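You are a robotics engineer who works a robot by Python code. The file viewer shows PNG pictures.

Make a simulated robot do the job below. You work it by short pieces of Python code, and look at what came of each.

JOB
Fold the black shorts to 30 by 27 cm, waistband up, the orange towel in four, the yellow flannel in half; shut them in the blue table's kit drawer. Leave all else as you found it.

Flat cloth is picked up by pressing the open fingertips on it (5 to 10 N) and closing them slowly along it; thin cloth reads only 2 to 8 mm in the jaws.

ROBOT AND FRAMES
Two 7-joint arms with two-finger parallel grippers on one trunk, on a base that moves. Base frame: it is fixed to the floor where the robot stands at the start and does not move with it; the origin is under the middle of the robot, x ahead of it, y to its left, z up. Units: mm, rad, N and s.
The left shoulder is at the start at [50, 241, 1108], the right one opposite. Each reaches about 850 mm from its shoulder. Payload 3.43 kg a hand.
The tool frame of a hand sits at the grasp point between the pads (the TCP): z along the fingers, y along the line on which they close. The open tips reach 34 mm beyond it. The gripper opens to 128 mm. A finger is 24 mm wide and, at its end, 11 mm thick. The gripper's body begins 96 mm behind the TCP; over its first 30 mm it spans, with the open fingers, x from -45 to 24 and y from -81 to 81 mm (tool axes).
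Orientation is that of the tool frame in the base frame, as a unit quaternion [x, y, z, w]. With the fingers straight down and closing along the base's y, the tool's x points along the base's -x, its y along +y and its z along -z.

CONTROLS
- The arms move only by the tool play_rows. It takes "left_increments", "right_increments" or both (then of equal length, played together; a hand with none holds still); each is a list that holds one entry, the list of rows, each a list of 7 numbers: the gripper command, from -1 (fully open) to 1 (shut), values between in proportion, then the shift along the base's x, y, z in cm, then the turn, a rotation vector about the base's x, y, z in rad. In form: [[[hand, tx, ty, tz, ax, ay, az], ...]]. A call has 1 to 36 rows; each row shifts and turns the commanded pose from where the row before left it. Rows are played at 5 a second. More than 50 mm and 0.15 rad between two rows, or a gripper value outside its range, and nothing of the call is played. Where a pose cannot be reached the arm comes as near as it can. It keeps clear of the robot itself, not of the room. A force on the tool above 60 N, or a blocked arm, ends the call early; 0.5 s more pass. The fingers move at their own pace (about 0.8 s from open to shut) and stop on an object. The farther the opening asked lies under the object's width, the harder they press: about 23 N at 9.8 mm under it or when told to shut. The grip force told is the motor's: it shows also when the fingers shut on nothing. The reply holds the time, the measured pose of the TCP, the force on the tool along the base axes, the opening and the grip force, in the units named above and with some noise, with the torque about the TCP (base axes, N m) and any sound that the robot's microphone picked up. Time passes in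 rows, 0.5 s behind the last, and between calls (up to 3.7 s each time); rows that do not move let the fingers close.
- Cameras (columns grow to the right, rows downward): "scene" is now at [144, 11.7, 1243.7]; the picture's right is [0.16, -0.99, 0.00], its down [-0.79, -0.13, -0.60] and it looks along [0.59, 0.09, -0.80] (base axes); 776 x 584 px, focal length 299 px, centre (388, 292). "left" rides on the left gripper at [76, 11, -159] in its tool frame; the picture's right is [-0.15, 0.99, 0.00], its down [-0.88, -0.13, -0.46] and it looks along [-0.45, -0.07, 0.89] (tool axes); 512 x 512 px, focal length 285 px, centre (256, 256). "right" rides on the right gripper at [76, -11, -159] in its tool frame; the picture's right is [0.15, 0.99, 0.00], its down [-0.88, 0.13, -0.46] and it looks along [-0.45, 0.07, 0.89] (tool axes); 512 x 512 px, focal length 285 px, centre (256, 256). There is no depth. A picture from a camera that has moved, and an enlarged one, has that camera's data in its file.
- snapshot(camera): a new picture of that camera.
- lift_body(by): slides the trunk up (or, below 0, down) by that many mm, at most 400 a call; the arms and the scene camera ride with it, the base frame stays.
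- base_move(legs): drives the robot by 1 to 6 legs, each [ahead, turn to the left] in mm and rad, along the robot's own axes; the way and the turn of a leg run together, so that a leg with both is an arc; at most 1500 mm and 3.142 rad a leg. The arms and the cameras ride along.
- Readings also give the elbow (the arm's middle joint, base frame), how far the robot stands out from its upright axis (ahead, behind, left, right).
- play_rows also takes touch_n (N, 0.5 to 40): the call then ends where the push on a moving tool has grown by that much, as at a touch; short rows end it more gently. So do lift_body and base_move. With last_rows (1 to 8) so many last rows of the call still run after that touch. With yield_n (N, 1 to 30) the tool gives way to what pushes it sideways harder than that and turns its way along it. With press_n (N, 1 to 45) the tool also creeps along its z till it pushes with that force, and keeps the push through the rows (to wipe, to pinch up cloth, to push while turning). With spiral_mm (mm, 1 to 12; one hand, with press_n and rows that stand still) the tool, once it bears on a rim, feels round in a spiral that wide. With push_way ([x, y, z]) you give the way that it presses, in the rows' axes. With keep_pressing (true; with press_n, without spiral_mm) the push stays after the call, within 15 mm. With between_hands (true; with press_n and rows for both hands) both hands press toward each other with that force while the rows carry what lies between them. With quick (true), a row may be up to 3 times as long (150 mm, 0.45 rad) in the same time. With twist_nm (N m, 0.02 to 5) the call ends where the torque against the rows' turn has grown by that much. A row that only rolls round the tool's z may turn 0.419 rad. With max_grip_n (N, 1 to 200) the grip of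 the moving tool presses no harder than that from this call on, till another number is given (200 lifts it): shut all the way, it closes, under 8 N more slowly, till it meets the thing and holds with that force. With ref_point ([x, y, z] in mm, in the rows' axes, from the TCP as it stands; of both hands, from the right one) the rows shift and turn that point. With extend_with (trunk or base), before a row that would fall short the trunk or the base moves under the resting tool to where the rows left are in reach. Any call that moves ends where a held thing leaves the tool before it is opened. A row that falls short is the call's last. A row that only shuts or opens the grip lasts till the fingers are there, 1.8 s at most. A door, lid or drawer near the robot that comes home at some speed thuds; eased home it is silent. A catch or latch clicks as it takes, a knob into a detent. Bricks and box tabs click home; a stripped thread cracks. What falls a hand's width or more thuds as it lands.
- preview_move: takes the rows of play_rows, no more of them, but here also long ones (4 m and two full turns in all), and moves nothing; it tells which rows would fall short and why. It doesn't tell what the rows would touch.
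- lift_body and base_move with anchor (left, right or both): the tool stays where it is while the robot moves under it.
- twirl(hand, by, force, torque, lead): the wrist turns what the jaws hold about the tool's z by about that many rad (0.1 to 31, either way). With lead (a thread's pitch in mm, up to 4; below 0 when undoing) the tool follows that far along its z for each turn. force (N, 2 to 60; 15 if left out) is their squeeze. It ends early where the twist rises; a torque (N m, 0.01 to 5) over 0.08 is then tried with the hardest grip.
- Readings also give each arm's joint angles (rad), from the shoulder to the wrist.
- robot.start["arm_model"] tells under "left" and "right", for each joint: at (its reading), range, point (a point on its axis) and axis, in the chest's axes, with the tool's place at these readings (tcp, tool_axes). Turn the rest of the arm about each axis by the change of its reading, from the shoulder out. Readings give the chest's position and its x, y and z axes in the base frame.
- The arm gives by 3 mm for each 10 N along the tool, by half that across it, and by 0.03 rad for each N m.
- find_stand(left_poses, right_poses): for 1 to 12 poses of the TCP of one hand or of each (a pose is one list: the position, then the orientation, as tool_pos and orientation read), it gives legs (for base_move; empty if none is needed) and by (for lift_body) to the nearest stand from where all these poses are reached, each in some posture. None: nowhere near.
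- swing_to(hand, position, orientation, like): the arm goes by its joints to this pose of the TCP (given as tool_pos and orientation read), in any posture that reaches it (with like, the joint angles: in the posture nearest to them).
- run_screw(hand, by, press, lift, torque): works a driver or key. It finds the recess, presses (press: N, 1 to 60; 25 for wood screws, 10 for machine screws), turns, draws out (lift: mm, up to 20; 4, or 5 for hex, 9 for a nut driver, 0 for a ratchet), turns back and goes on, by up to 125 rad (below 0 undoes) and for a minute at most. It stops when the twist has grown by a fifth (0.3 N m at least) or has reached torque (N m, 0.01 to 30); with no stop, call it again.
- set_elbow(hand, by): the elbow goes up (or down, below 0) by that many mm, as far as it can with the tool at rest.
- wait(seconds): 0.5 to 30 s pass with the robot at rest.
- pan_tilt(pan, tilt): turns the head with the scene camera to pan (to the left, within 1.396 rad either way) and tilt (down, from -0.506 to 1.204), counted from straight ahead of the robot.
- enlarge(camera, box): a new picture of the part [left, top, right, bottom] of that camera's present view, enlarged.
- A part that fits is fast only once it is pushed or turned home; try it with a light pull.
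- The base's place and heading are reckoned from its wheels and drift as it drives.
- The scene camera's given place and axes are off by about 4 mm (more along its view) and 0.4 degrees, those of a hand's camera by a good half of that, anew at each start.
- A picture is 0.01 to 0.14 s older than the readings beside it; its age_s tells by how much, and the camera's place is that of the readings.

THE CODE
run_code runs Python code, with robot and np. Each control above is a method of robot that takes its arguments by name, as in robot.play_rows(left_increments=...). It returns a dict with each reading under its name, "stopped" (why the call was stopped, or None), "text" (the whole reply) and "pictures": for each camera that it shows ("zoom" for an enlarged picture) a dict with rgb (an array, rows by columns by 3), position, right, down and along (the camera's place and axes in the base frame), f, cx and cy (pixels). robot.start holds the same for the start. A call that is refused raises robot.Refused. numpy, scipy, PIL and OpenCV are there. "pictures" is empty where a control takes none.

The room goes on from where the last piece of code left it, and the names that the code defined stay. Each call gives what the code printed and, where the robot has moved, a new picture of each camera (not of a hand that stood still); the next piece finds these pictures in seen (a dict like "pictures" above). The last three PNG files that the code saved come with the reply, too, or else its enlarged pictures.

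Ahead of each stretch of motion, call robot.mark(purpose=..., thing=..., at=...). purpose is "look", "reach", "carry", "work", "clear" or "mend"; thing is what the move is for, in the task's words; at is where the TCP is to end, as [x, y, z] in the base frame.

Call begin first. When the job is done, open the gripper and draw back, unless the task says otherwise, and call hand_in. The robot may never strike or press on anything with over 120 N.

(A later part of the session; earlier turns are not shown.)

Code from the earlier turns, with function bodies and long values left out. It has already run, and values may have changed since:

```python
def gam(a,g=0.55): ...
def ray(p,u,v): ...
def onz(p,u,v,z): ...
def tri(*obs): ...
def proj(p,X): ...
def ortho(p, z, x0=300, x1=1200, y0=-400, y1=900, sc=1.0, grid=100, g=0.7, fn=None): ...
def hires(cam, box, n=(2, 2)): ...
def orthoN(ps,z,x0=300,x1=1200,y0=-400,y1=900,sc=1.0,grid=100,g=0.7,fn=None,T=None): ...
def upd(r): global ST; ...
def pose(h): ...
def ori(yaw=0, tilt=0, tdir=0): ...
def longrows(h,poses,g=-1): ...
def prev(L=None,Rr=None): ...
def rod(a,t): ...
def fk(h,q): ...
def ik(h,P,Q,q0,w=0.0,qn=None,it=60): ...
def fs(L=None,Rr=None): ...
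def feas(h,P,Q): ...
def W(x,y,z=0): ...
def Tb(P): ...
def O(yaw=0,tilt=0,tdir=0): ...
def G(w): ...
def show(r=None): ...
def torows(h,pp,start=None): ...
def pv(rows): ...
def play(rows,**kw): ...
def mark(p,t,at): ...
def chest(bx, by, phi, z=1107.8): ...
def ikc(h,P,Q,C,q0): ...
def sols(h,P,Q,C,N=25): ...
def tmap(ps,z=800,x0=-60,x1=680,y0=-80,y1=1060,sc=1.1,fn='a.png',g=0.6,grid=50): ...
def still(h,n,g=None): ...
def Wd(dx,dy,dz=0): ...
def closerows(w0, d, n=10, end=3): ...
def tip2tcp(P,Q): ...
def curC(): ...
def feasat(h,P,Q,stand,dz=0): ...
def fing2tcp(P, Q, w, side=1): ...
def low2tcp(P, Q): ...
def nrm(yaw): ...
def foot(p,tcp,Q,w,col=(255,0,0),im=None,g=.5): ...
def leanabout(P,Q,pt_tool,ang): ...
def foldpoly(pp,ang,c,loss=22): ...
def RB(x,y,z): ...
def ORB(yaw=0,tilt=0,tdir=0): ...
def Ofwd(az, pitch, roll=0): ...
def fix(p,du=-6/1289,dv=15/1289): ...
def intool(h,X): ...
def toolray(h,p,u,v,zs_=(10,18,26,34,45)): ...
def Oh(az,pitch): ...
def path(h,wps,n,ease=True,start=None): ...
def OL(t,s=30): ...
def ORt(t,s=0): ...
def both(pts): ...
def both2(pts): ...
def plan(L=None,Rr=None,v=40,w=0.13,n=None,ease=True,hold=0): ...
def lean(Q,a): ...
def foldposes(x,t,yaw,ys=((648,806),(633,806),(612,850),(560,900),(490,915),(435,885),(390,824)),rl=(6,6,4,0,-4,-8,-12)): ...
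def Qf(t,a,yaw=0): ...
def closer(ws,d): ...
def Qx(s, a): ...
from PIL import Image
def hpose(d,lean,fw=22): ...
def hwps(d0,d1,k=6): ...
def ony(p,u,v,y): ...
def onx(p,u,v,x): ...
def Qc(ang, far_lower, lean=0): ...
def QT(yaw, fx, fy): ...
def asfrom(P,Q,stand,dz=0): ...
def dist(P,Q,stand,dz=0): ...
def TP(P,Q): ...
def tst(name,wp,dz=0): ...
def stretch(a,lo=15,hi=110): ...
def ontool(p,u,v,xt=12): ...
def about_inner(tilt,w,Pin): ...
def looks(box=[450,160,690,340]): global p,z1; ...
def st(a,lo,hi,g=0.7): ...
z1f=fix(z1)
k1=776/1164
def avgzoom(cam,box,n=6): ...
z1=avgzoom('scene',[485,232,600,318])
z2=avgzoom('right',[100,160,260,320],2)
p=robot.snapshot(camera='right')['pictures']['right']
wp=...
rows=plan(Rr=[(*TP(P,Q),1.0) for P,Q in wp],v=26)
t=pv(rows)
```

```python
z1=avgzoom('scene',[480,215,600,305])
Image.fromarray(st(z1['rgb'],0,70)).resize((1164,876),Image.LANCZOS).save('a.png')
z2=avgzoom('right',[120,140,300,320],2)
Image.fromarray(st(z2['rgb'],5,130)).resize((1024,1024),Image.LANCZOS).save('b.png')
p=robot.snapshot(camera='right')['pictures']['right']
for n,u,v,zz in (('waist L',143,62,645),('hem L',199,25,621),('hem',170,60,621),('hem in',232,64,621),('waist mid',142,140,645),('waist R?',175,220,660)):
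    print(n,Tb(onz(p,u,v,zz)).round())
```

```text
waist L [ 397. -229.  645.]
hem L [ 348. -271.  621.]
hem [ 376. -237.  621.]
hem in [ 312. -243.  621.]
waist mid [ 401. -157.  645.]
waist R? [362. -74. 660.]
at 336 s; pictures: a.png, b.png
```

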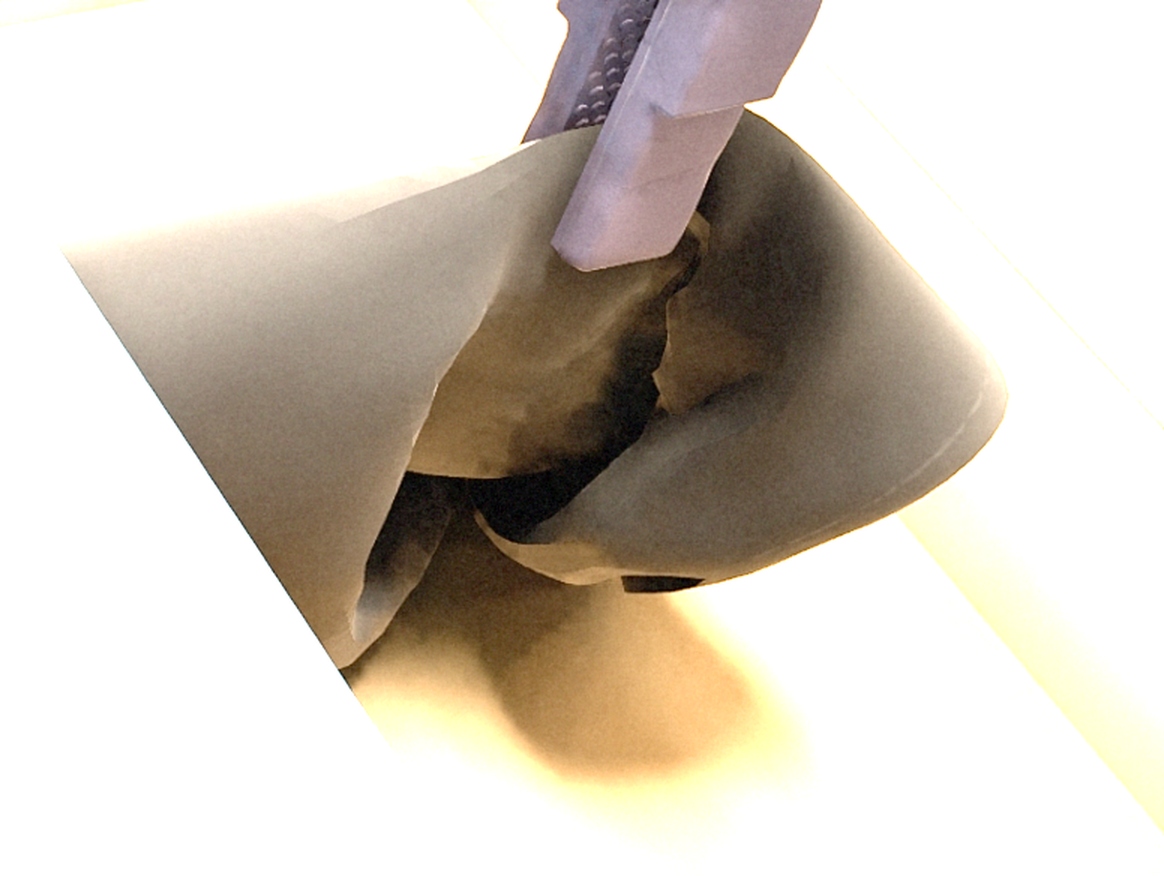

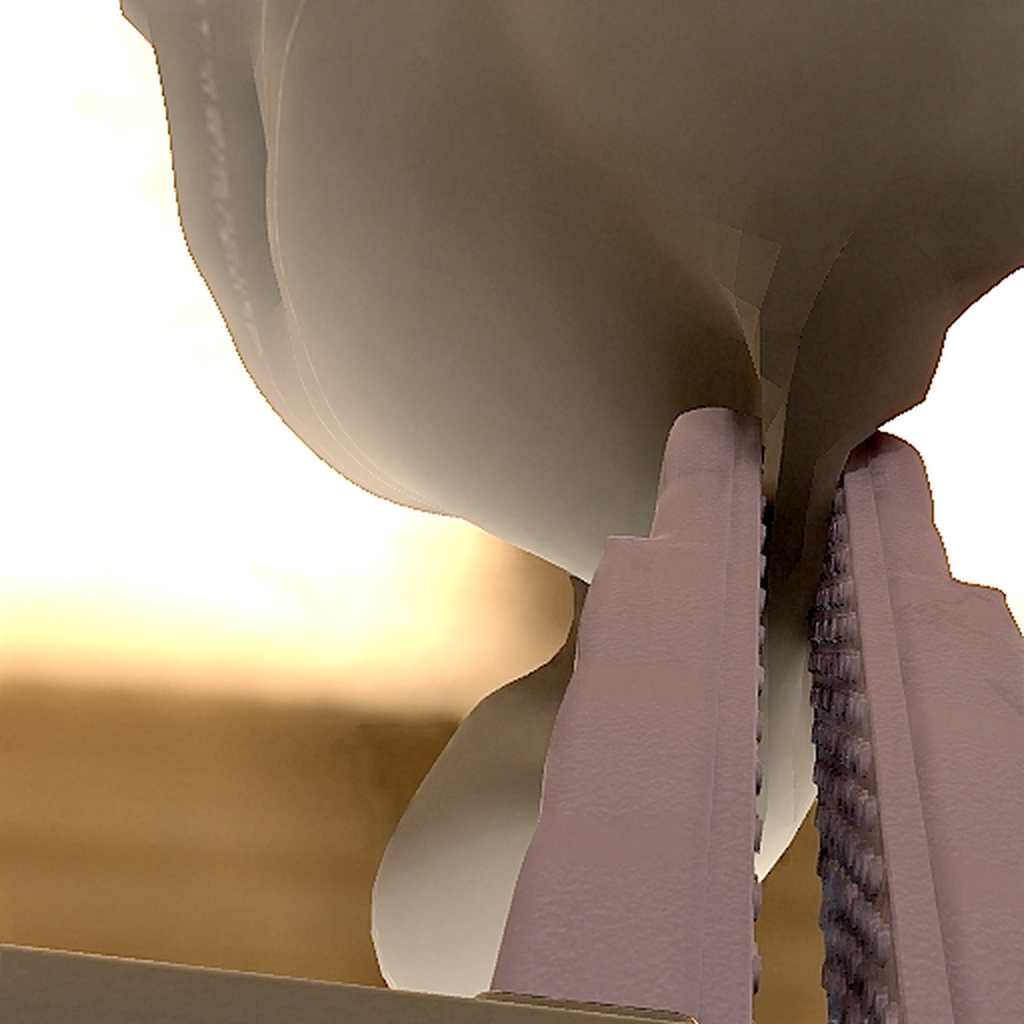

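```python
wp=[((215,-135,797),QT(-270,-8,0)),((140,-145,785),QT(-270,-10,0))]
rows=plan(Rr=[(*TP(P,Q),1.0) for P,Q in wp],v=24)
t=pv(rows)
if 'every row' in t:
    r=play(rows);show(r);looks([470,200,690,365])
```

```text
preview 8 rows: every row is in reach
left T [ 59.5 749.9 990.1] z [ 0.09  0.02 -1.  ] y [0.73 0.68 0.08] w 49.2 F [0.6, 0.8, 1.5] gf 0.1 q [ 1.72  1.36 -1.3   2.08  1.74 -1.85 -0.3 ]
right T [ 146.3 -145.2  818.4] z [-0.17  0.   -0.99] y [-0.99 -0.01  0.17] w 7.9 F [3.3, -0.1, -3.0] gf 21.0 q [ 1.38  1.81 -1.59  1.89 -1.54  1.52  1.87]
base T [-220.  317.] 13.1 chest z 1103.4 t 337.9 stopped None
  > right joints allow a turn about the tool's z of: [1.047, -4.887]
  > stops so far: 2, the hardest at 71 N
at 338 s; pictures: scene, right, a.png, b.png
```

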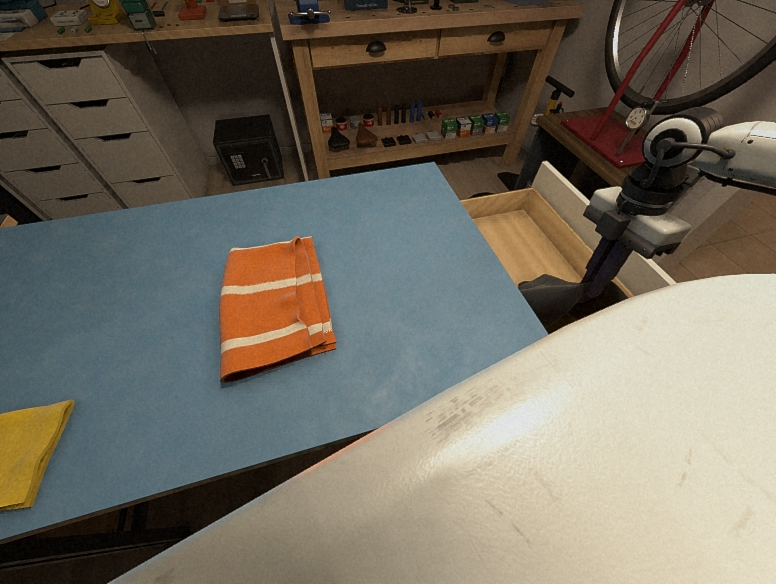

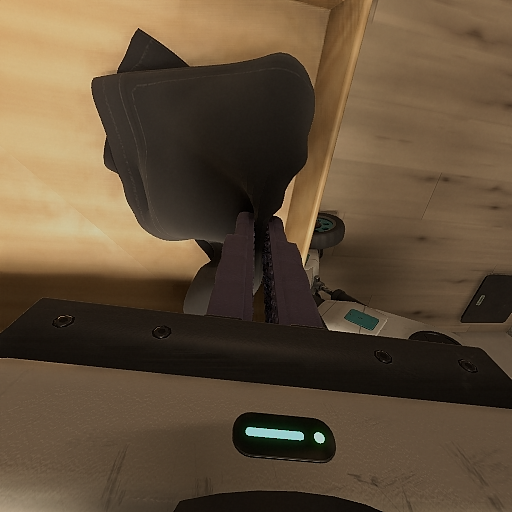

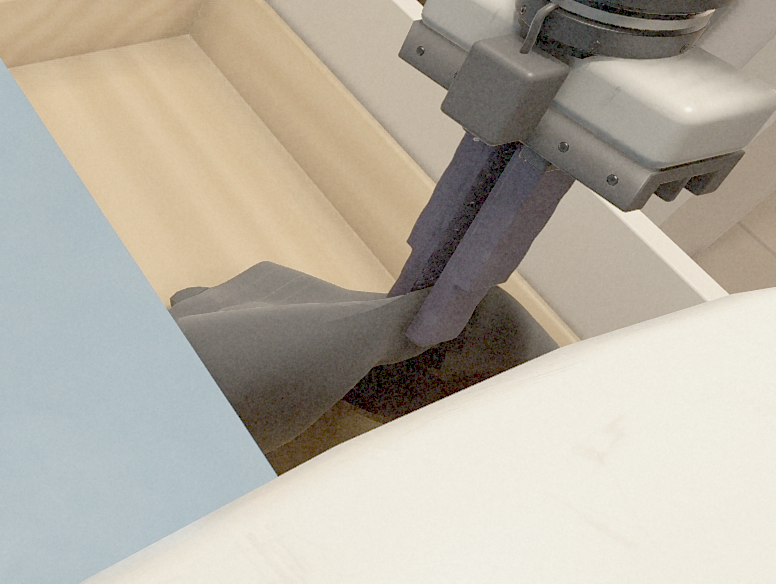

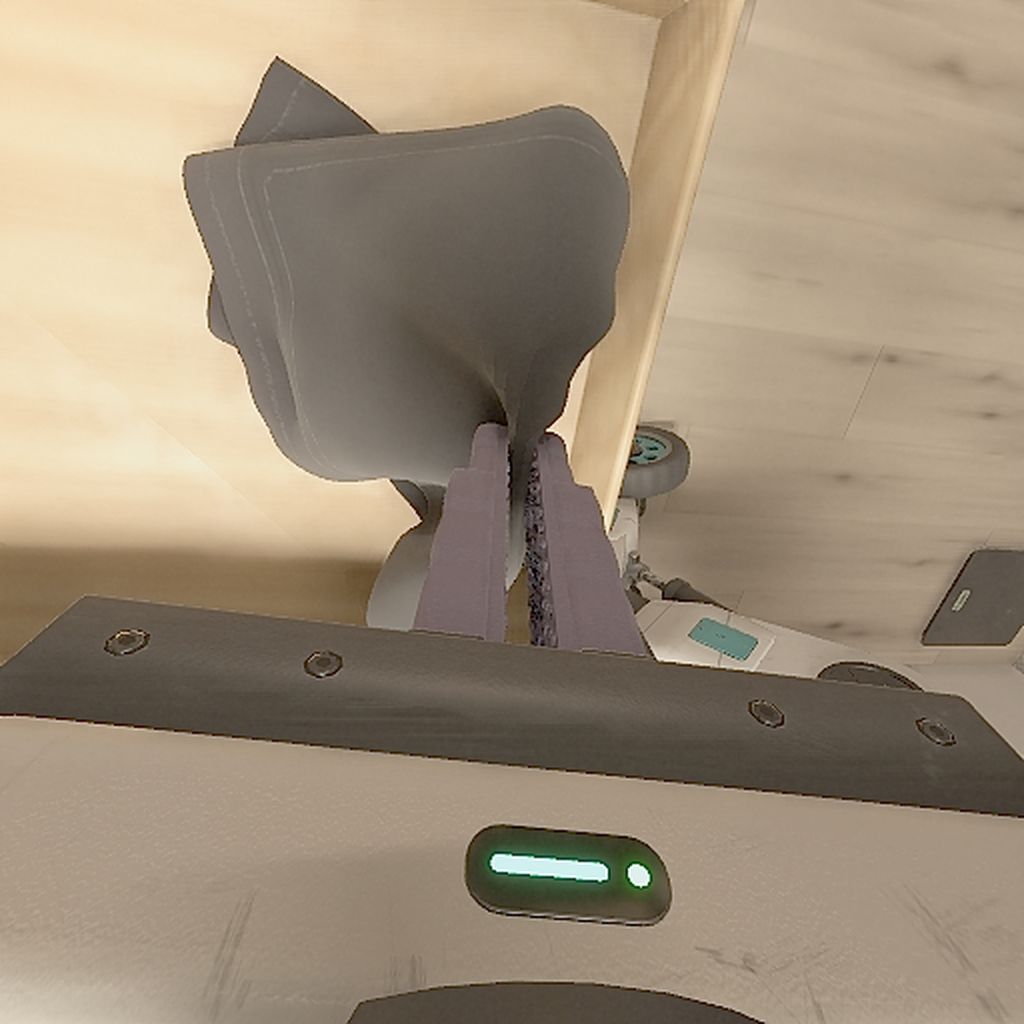

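```python
z2=avgzoom('right',[140,200,280,340],2)
Image.fromarray(st(z2['rgb'],5,110)).resize((1024,1024),Image.LANCZOS).save('b.png')
z1=avgzoom('scene',[505,262,625,352])
Image.fromarray(st(z1['rgb'],0,70)).resize((1164,876),Image.LANCZOS).save('a.png')
p=robot.snapshot(camera='right')['pictures']['right']
for n,u,v,zz in (('waist L',93,80,645),('hem L',139,29,621),('hem bump',105,165,630),('waist R',165,239,650),('R bit',196,241,625),('R bit2',211,260,625)):
    print(n,Tb(onz(p,u,v,zz)).round())
```

```text
waist L [ 283. -222.  645.]
hem L [ 246. -271.  621.]
hem bump [ 283. -143.  630.]
waist R [218. -68. 650.]
R bit [181. -56. 625.]
R bit2 [159. -28. 625.]
at 338 s; pictures: b.png, a.png
```

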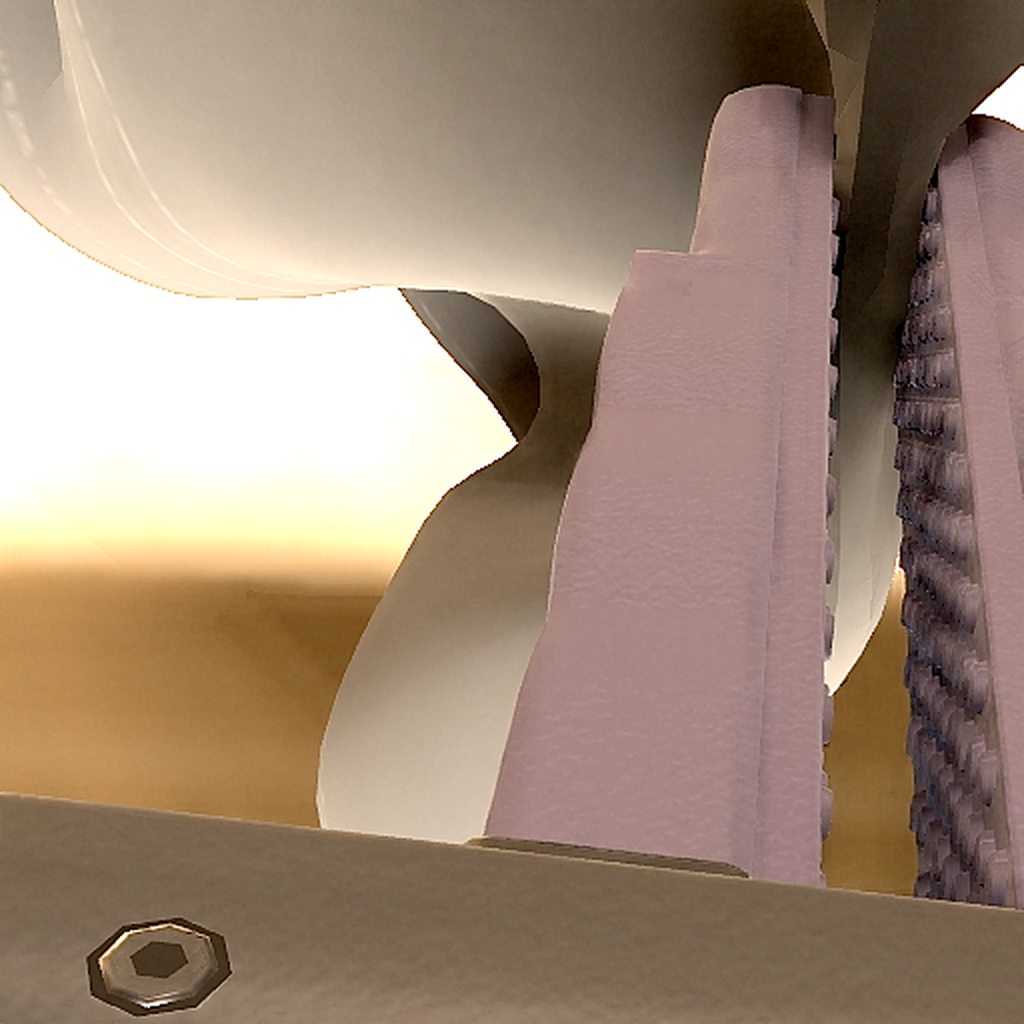

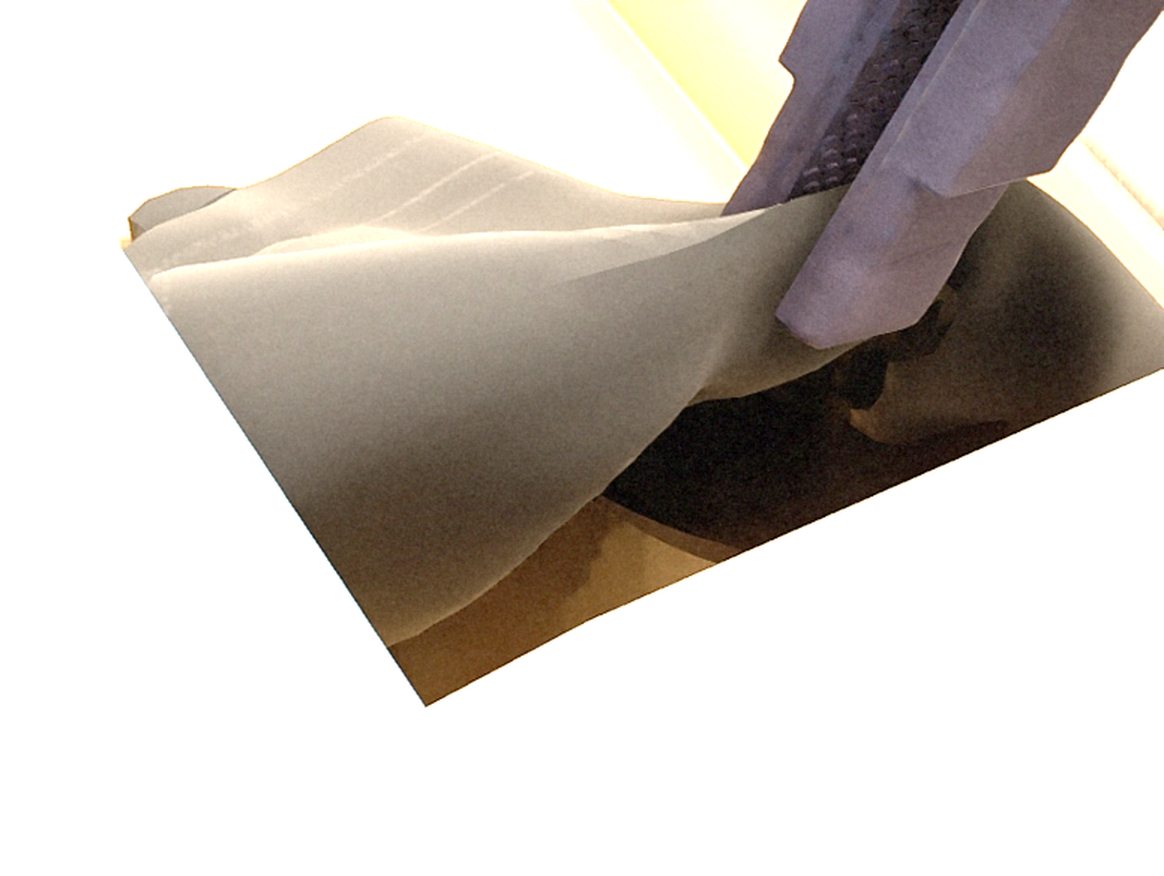

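```python
wpA=[((185,-160,860),QT(-258,-4,0)),((225,-172,915),QT(-200,0,0)),((235,-172,925),QT(-130,2,0)),((235,-165,925),QT(-60,3,3)),((232,-125,925),QT(-2,3,8))]
wpB=[((230,-55,912),QT(0,2,13)),((228,5,885),QT(0,0,17)),((226,45,850),QT(0,0,18))]
print(prev(Rr=[TP(P,Q) for P,Q in wpA+wpB+[((226,90,825),QT(0,0,15)),((226,280,815),QT(0,0,5))]])['text'])
```

```text
every row is in reach
at 338 s; pictures: scene
```

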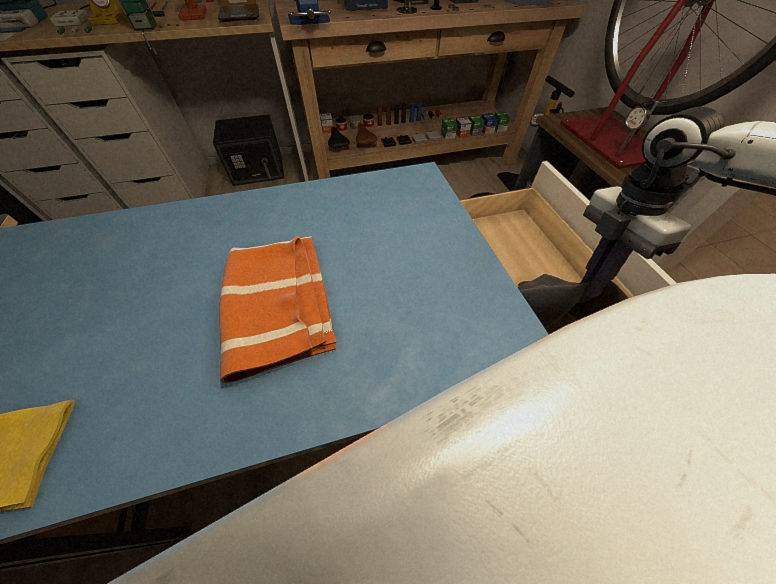

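```python
rows=plan(Rr=[(*TP(P,Q),1.0) for P,Q in wpA],v=40,w=0.147,ease=False)
print(len(rows['right']))
mark('mend','black shorts',TP((226,90,825),QT(0,0,15))[0])
r=play(rows);show(r);looks([400,120,700,346])
```

```text
48
left T [ 59.9 749.8 989.9] z [ 0.09  0.02 -1.  ] y [0.73 0.68 0.08] w 49.2 F [1.2, 0.6, 1.7] gf 0.0 q [ 1.73  1.35 -1.32  2.08  1.74 -1.85 -0.3 ]
right T [ 230.8 -130.2  959. ] z [ 0.05  0.14 -0.99] y [0.03 0.99 0.14] w 7.4 F [1.1, -0.6, -6.4] gf 18.7 q [ 1.44  1.7  -1.17  1.7  -1.39  1.75 -2.84]
base T [-220.  317.] 13.1 chest z 1102.3 t 348.8 stopped None
  > right joints allow a turn about the tool's z of: [5.76, -0.175]
  > stops so far: 2, the hardest at 71 N
at 349 s; pictures: scene, right, a.png, b.png
```

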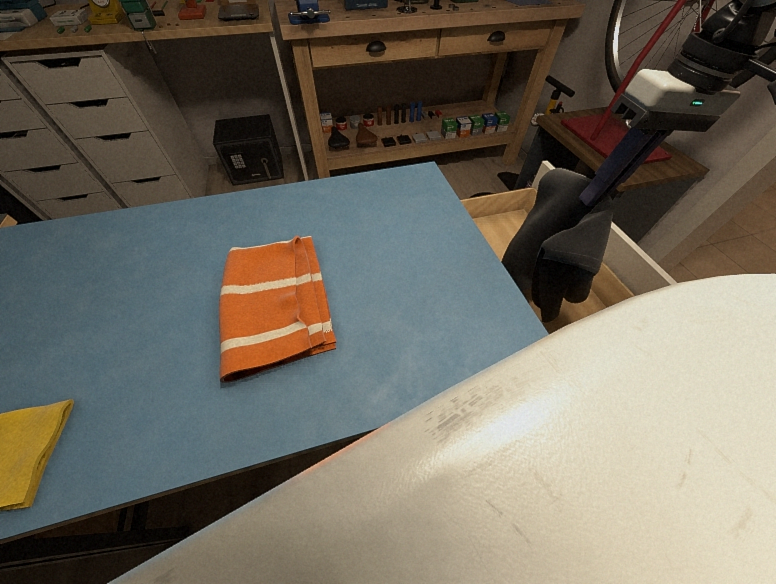

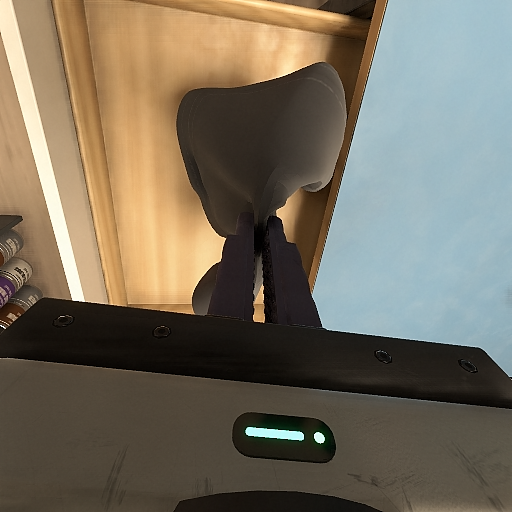

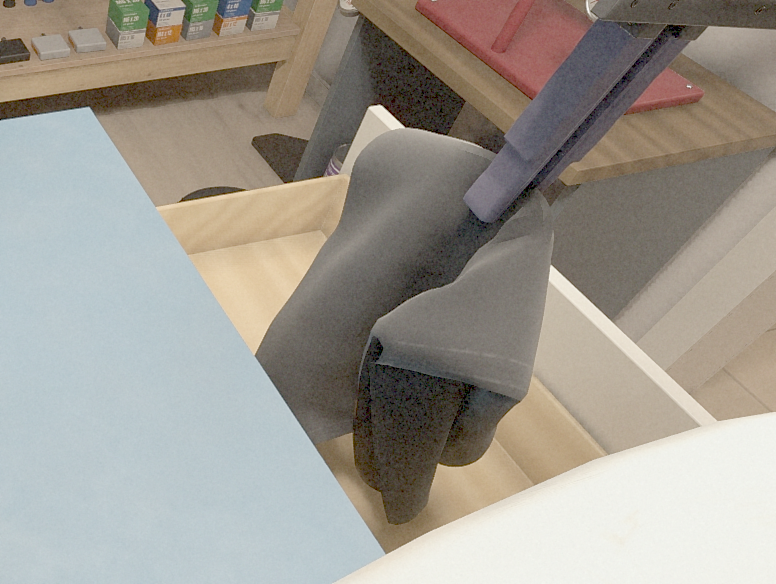

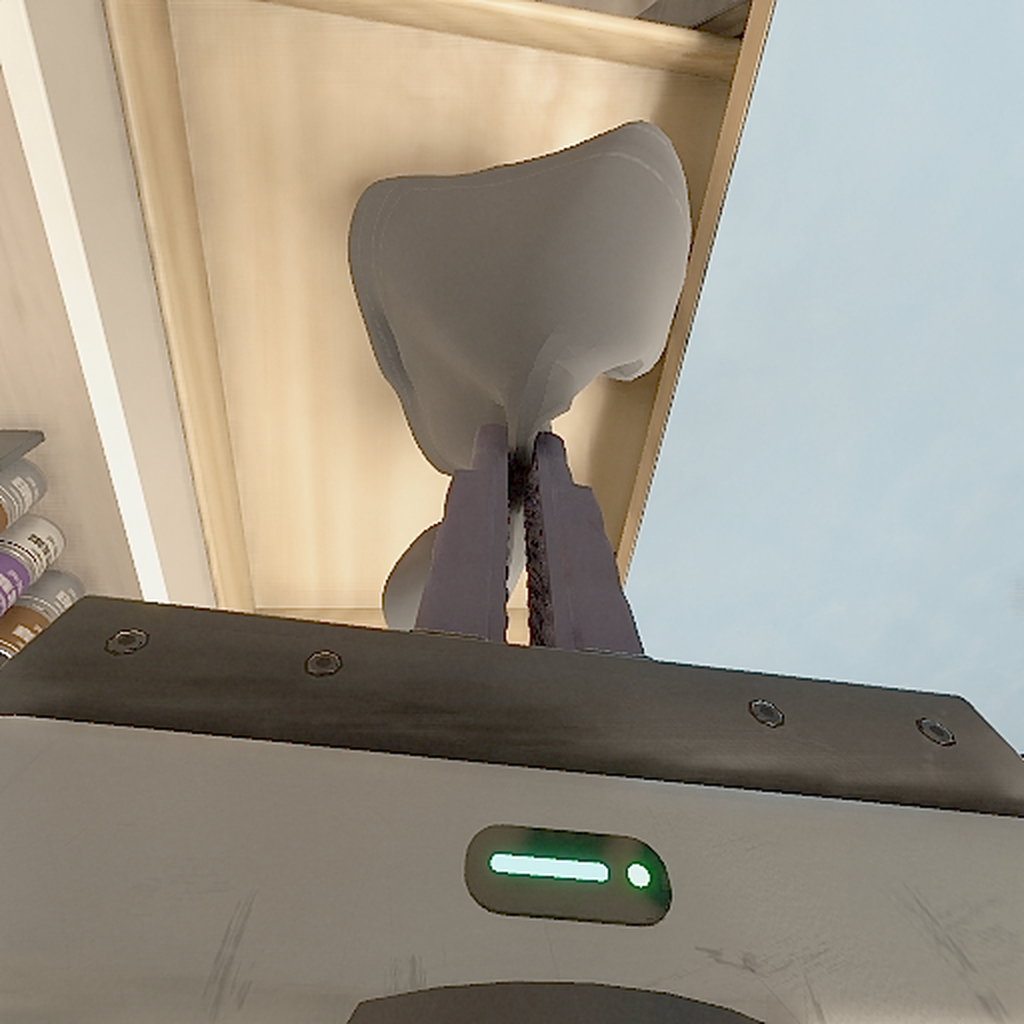

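```python
z1f=fix(z1)
for n,a,b in (('L corner',(528,395),(322,62)),('L corner2',(375,345),(318,186)),('R corner',(385,135),(195,305))):
    X,e=tri((z1f,*a),(p,*b));print(n,Tb(X).round(),e)
wp=[((218,-55,922),QT(-3,2,14)),((208,5,900),QT(-3,0,19)),((225,35,862),QT(-2,0,20)),((255,52,832),QT(0,0,17)),((262,85,822),QT(0,0,10))]
rows=plan(Rr=[(*TP(P,Q),1.0) for P,Q in wp],v=20)
t=pv(rows)
if 'every row' in t:
    r=play(rows);show(r);looks([360,160,640,370])
```

```text
L corner [119. -88. 884.] [np.float64(5.1), np.float64(5.1)]
L corner2 [210. -58. 849.] [np.float64(8.8), np.float64(8.8)]
R corner [ 363. -166.  876.] [np.float64(14.7), np.float64(14.7)]
preview 19 rows: every row is in reach
left T [ 59.6 750.  990. ] z [ 0.09  0.02 -1.  ] y [0.73 0.68 0.08] w 49.2 F [0.7, 0.7, 1.9] gf 0.1 q [ 1.73  1.36 -1.32  2.08  1.74 -1.84 -0.3 ]
right T [261.7  79.3 856.1] z [ 0.01  0.17 -0.99] y [0.01 0.99 0.17] w 7.4 F [-0.6, -3.2, -1.0] gf 19.8 q [ 1.39  1.3  -1.4   1.92 -1.51  1.45 -2.3 ]
base T [-220.  317.] 13.1 chest z 1102.6 t 356.5 stopped None
  > right joints allow a turn about the tool's z of: [5.236, -0.698]
  > stops so far: 2, the hardest at 71 N
at 357 s; pictures: scene, right, a.png, b.png
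```

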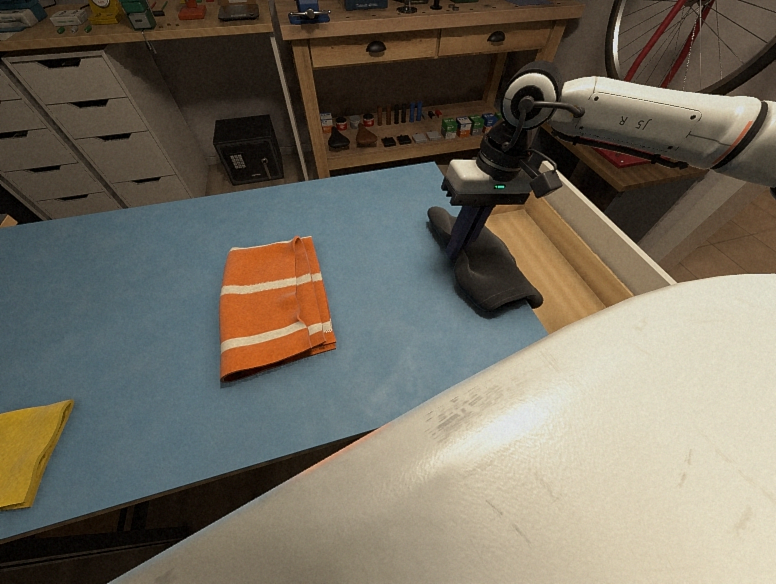

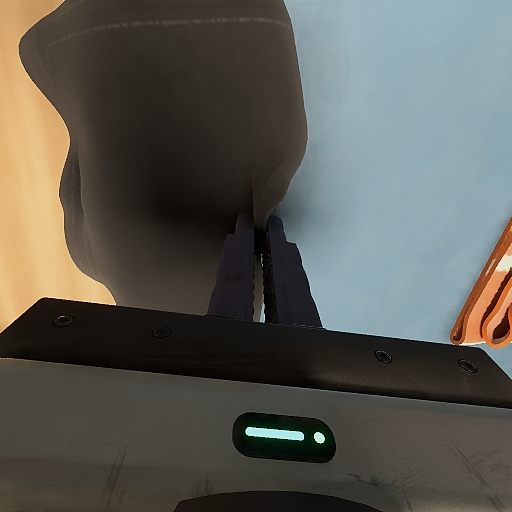

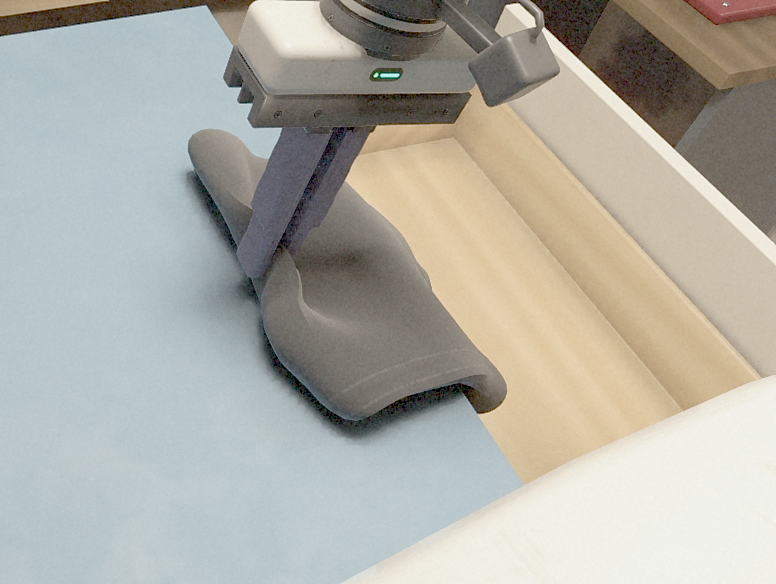

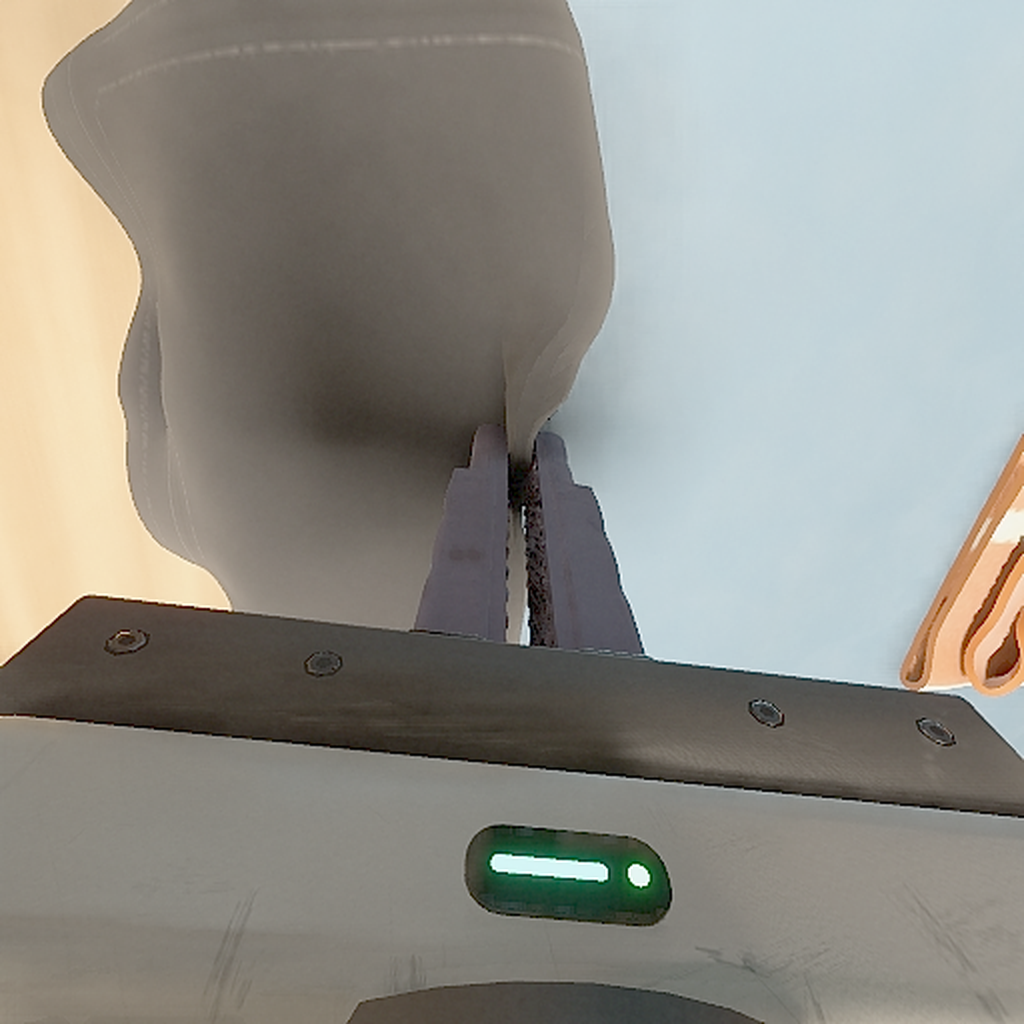

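```python
wp=[((262,170,817),QT(0,0,5)),((258,262,815),QT(0,0,0))]
rows=plan(Rr=[(*TP(P,Q),1.0) for P,Q in wp],v=22)
t=pv(rows)
if 'every row' in t:
    r=play(rows);show(r);looks([300,170,600,396])
```

```text
preview 11 rows: every row is in reach
left T [ 59.5 749.8 990.1] z [ 0.09  0.02 -1.  ] y [0.73 0.68 0.08] w 49.2 F [1.2, 0.8, 1.8] gf 0.0 q [ 1.73  1.35 -1.32  2.08  1.75 -1.85 -0.3 ]
right T [257.5 262.1 849.2] z [-0.01  0.   -1.  ] y [-0.  1.  0.] w 7.7 F [1.5, -3.3, -0.8] gf 19.8 q [ 1.47  0.68 -1.49  1.79 -1.64  1.6  -1.81]
base T [-220.  317.] 13.1 chest z 1101.2 t 363.7 stopped None
  > right joints allow a turn about the tool's z of: [4.887, -1.047]
  > stops so far: 2, the hardest at 71 N
at 364 s; pictures: scene, right, a.png, b.png
```

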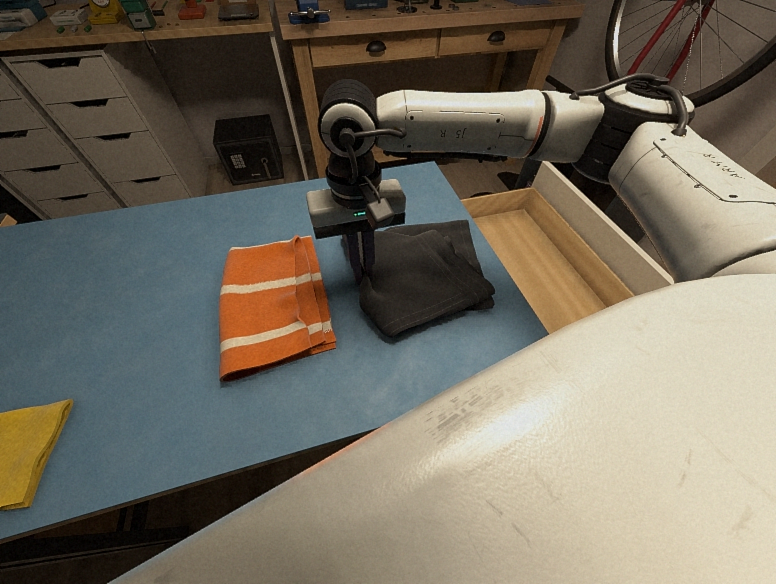

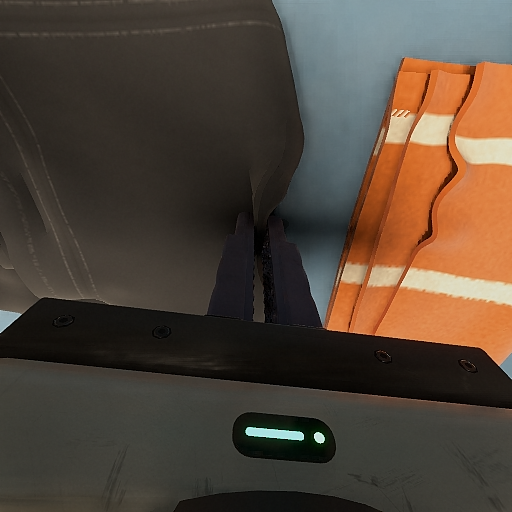

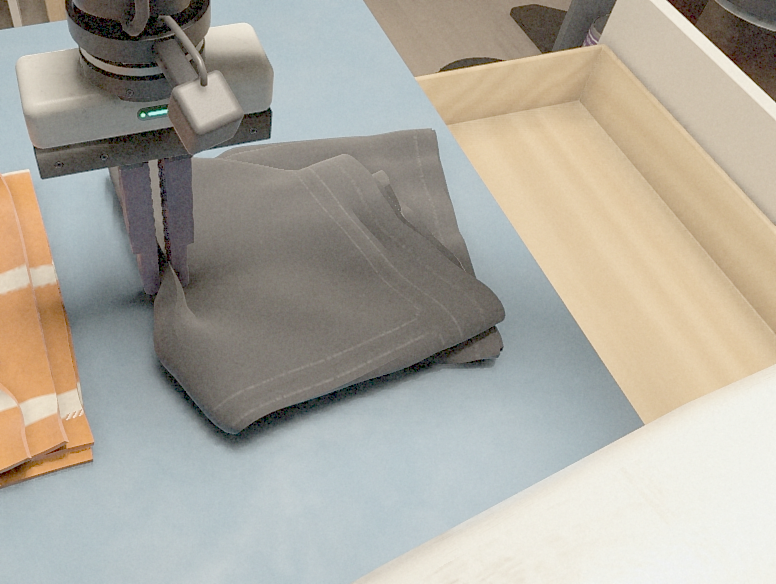

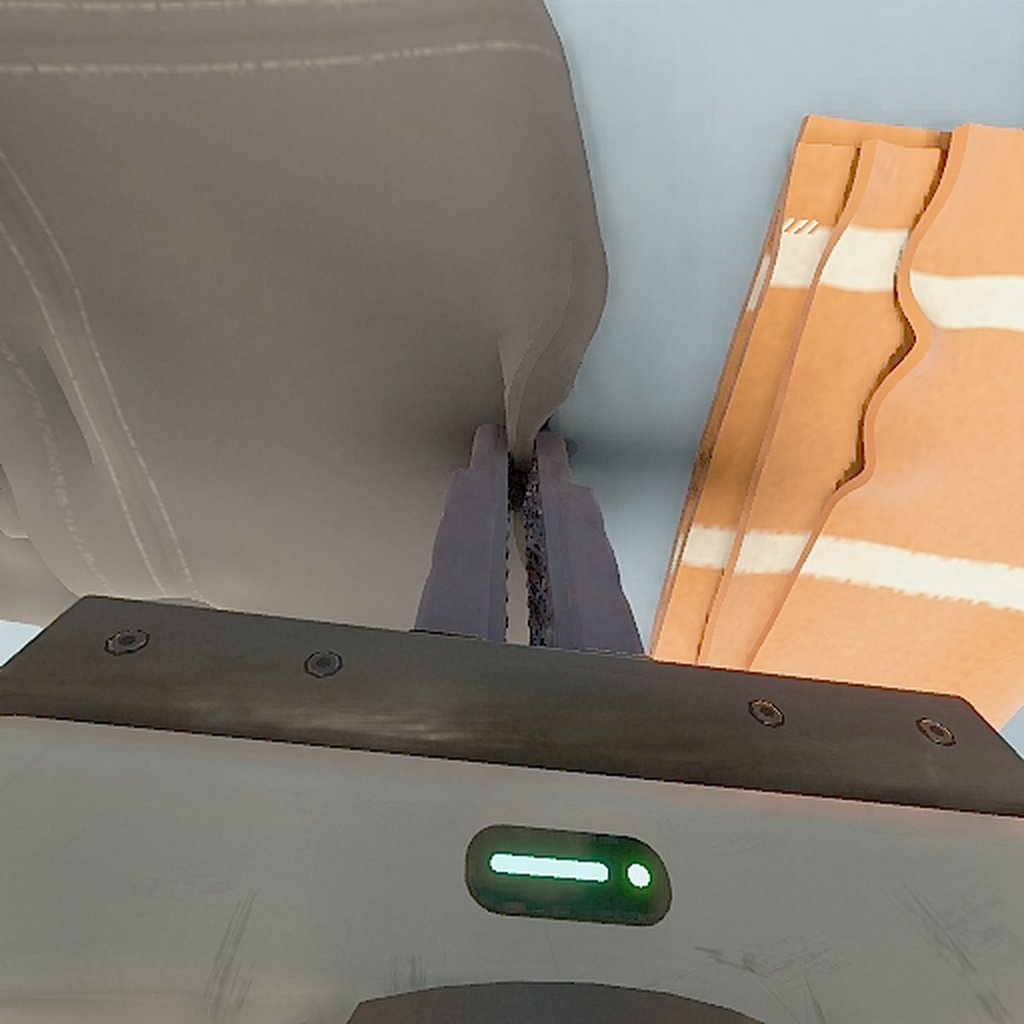

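```python
za=avgzoom('scene',[345,205,515,333]);zb=avgzoom('scene',[365,262,505,367])
Image.fromarray(st(zb['rgb'],0,110,0.6)).resize((1164,876),Image.LANCZOS).save('b.png')
hs=[fix(dict(q,rgb=q['rgb'].astype(np.uint8))) for q in (za,zb)]
tmap(hs,z=812,x0=60,x1=480,y0=-40,y1=380,sc=2.4,fn='a.png',g=0.5)
```

```text
at 369 s; pictures: b.png, a.png
```

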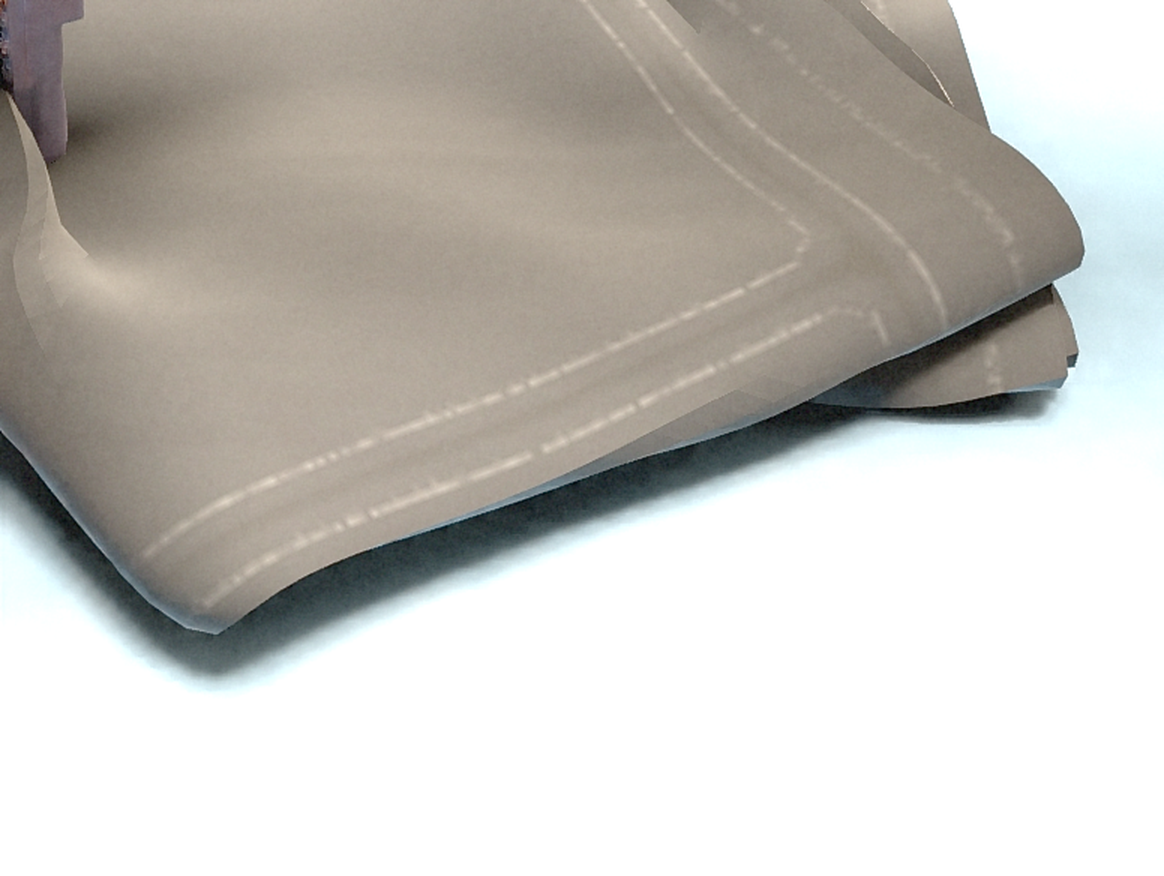

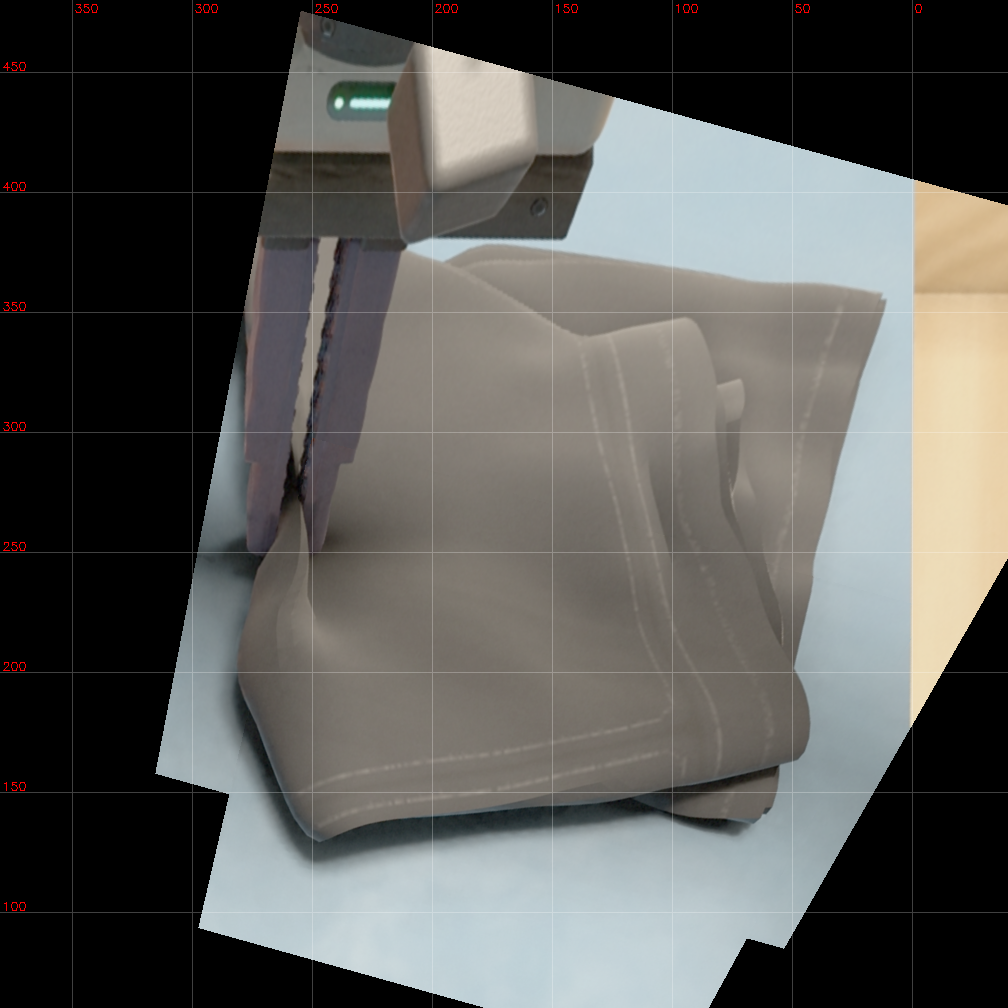

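```python
wp=[((212,251,813),QT(16,0,0)),((163,219,813),QT(36,0,0)),((125,172,812),QT(52,0,0))]
rows=plan(Rr=[(*TP(P,Q),1.0) for P,Q in wp],v=20,w=0.1)
t=pv(rows)
if 'every row' in t:
    r=play(rows);show(r);looks([300,200,600,426])
```

```text
preview 12 rows: every row is in reach
left T [ 59.3 750.2 989.9] z [ 0.09  0.02 -1.  ] y [0.73 0.68 0.08] w 49.2 F [0.8, 0.9, 1.5] gf 0.0 q [ 1.7   1.36 -1.3   2.08  1.73 -1.83 -0.3 ]
right T [125.1 173.1 847.4] z [ 0.01  0.01 -1.  ] y [-0.79  0.61 -0.  ] w 7.4 F [0.6, 1.0, 3.0] gf 19.3 q [ 1.42  1.09 -1.51  2.42 -1.68  1.56 -2.5 ]
base T [-220.  317.] 13.1 chest z 1108.2 t 372.4 stopped None
  > right joints allow a turn about the tool's z of: [5.411, -0.524]
  > stops so far: 2, the hardest at 71 N
at 373 s; pictures: scene, right, a.png, b.png
```

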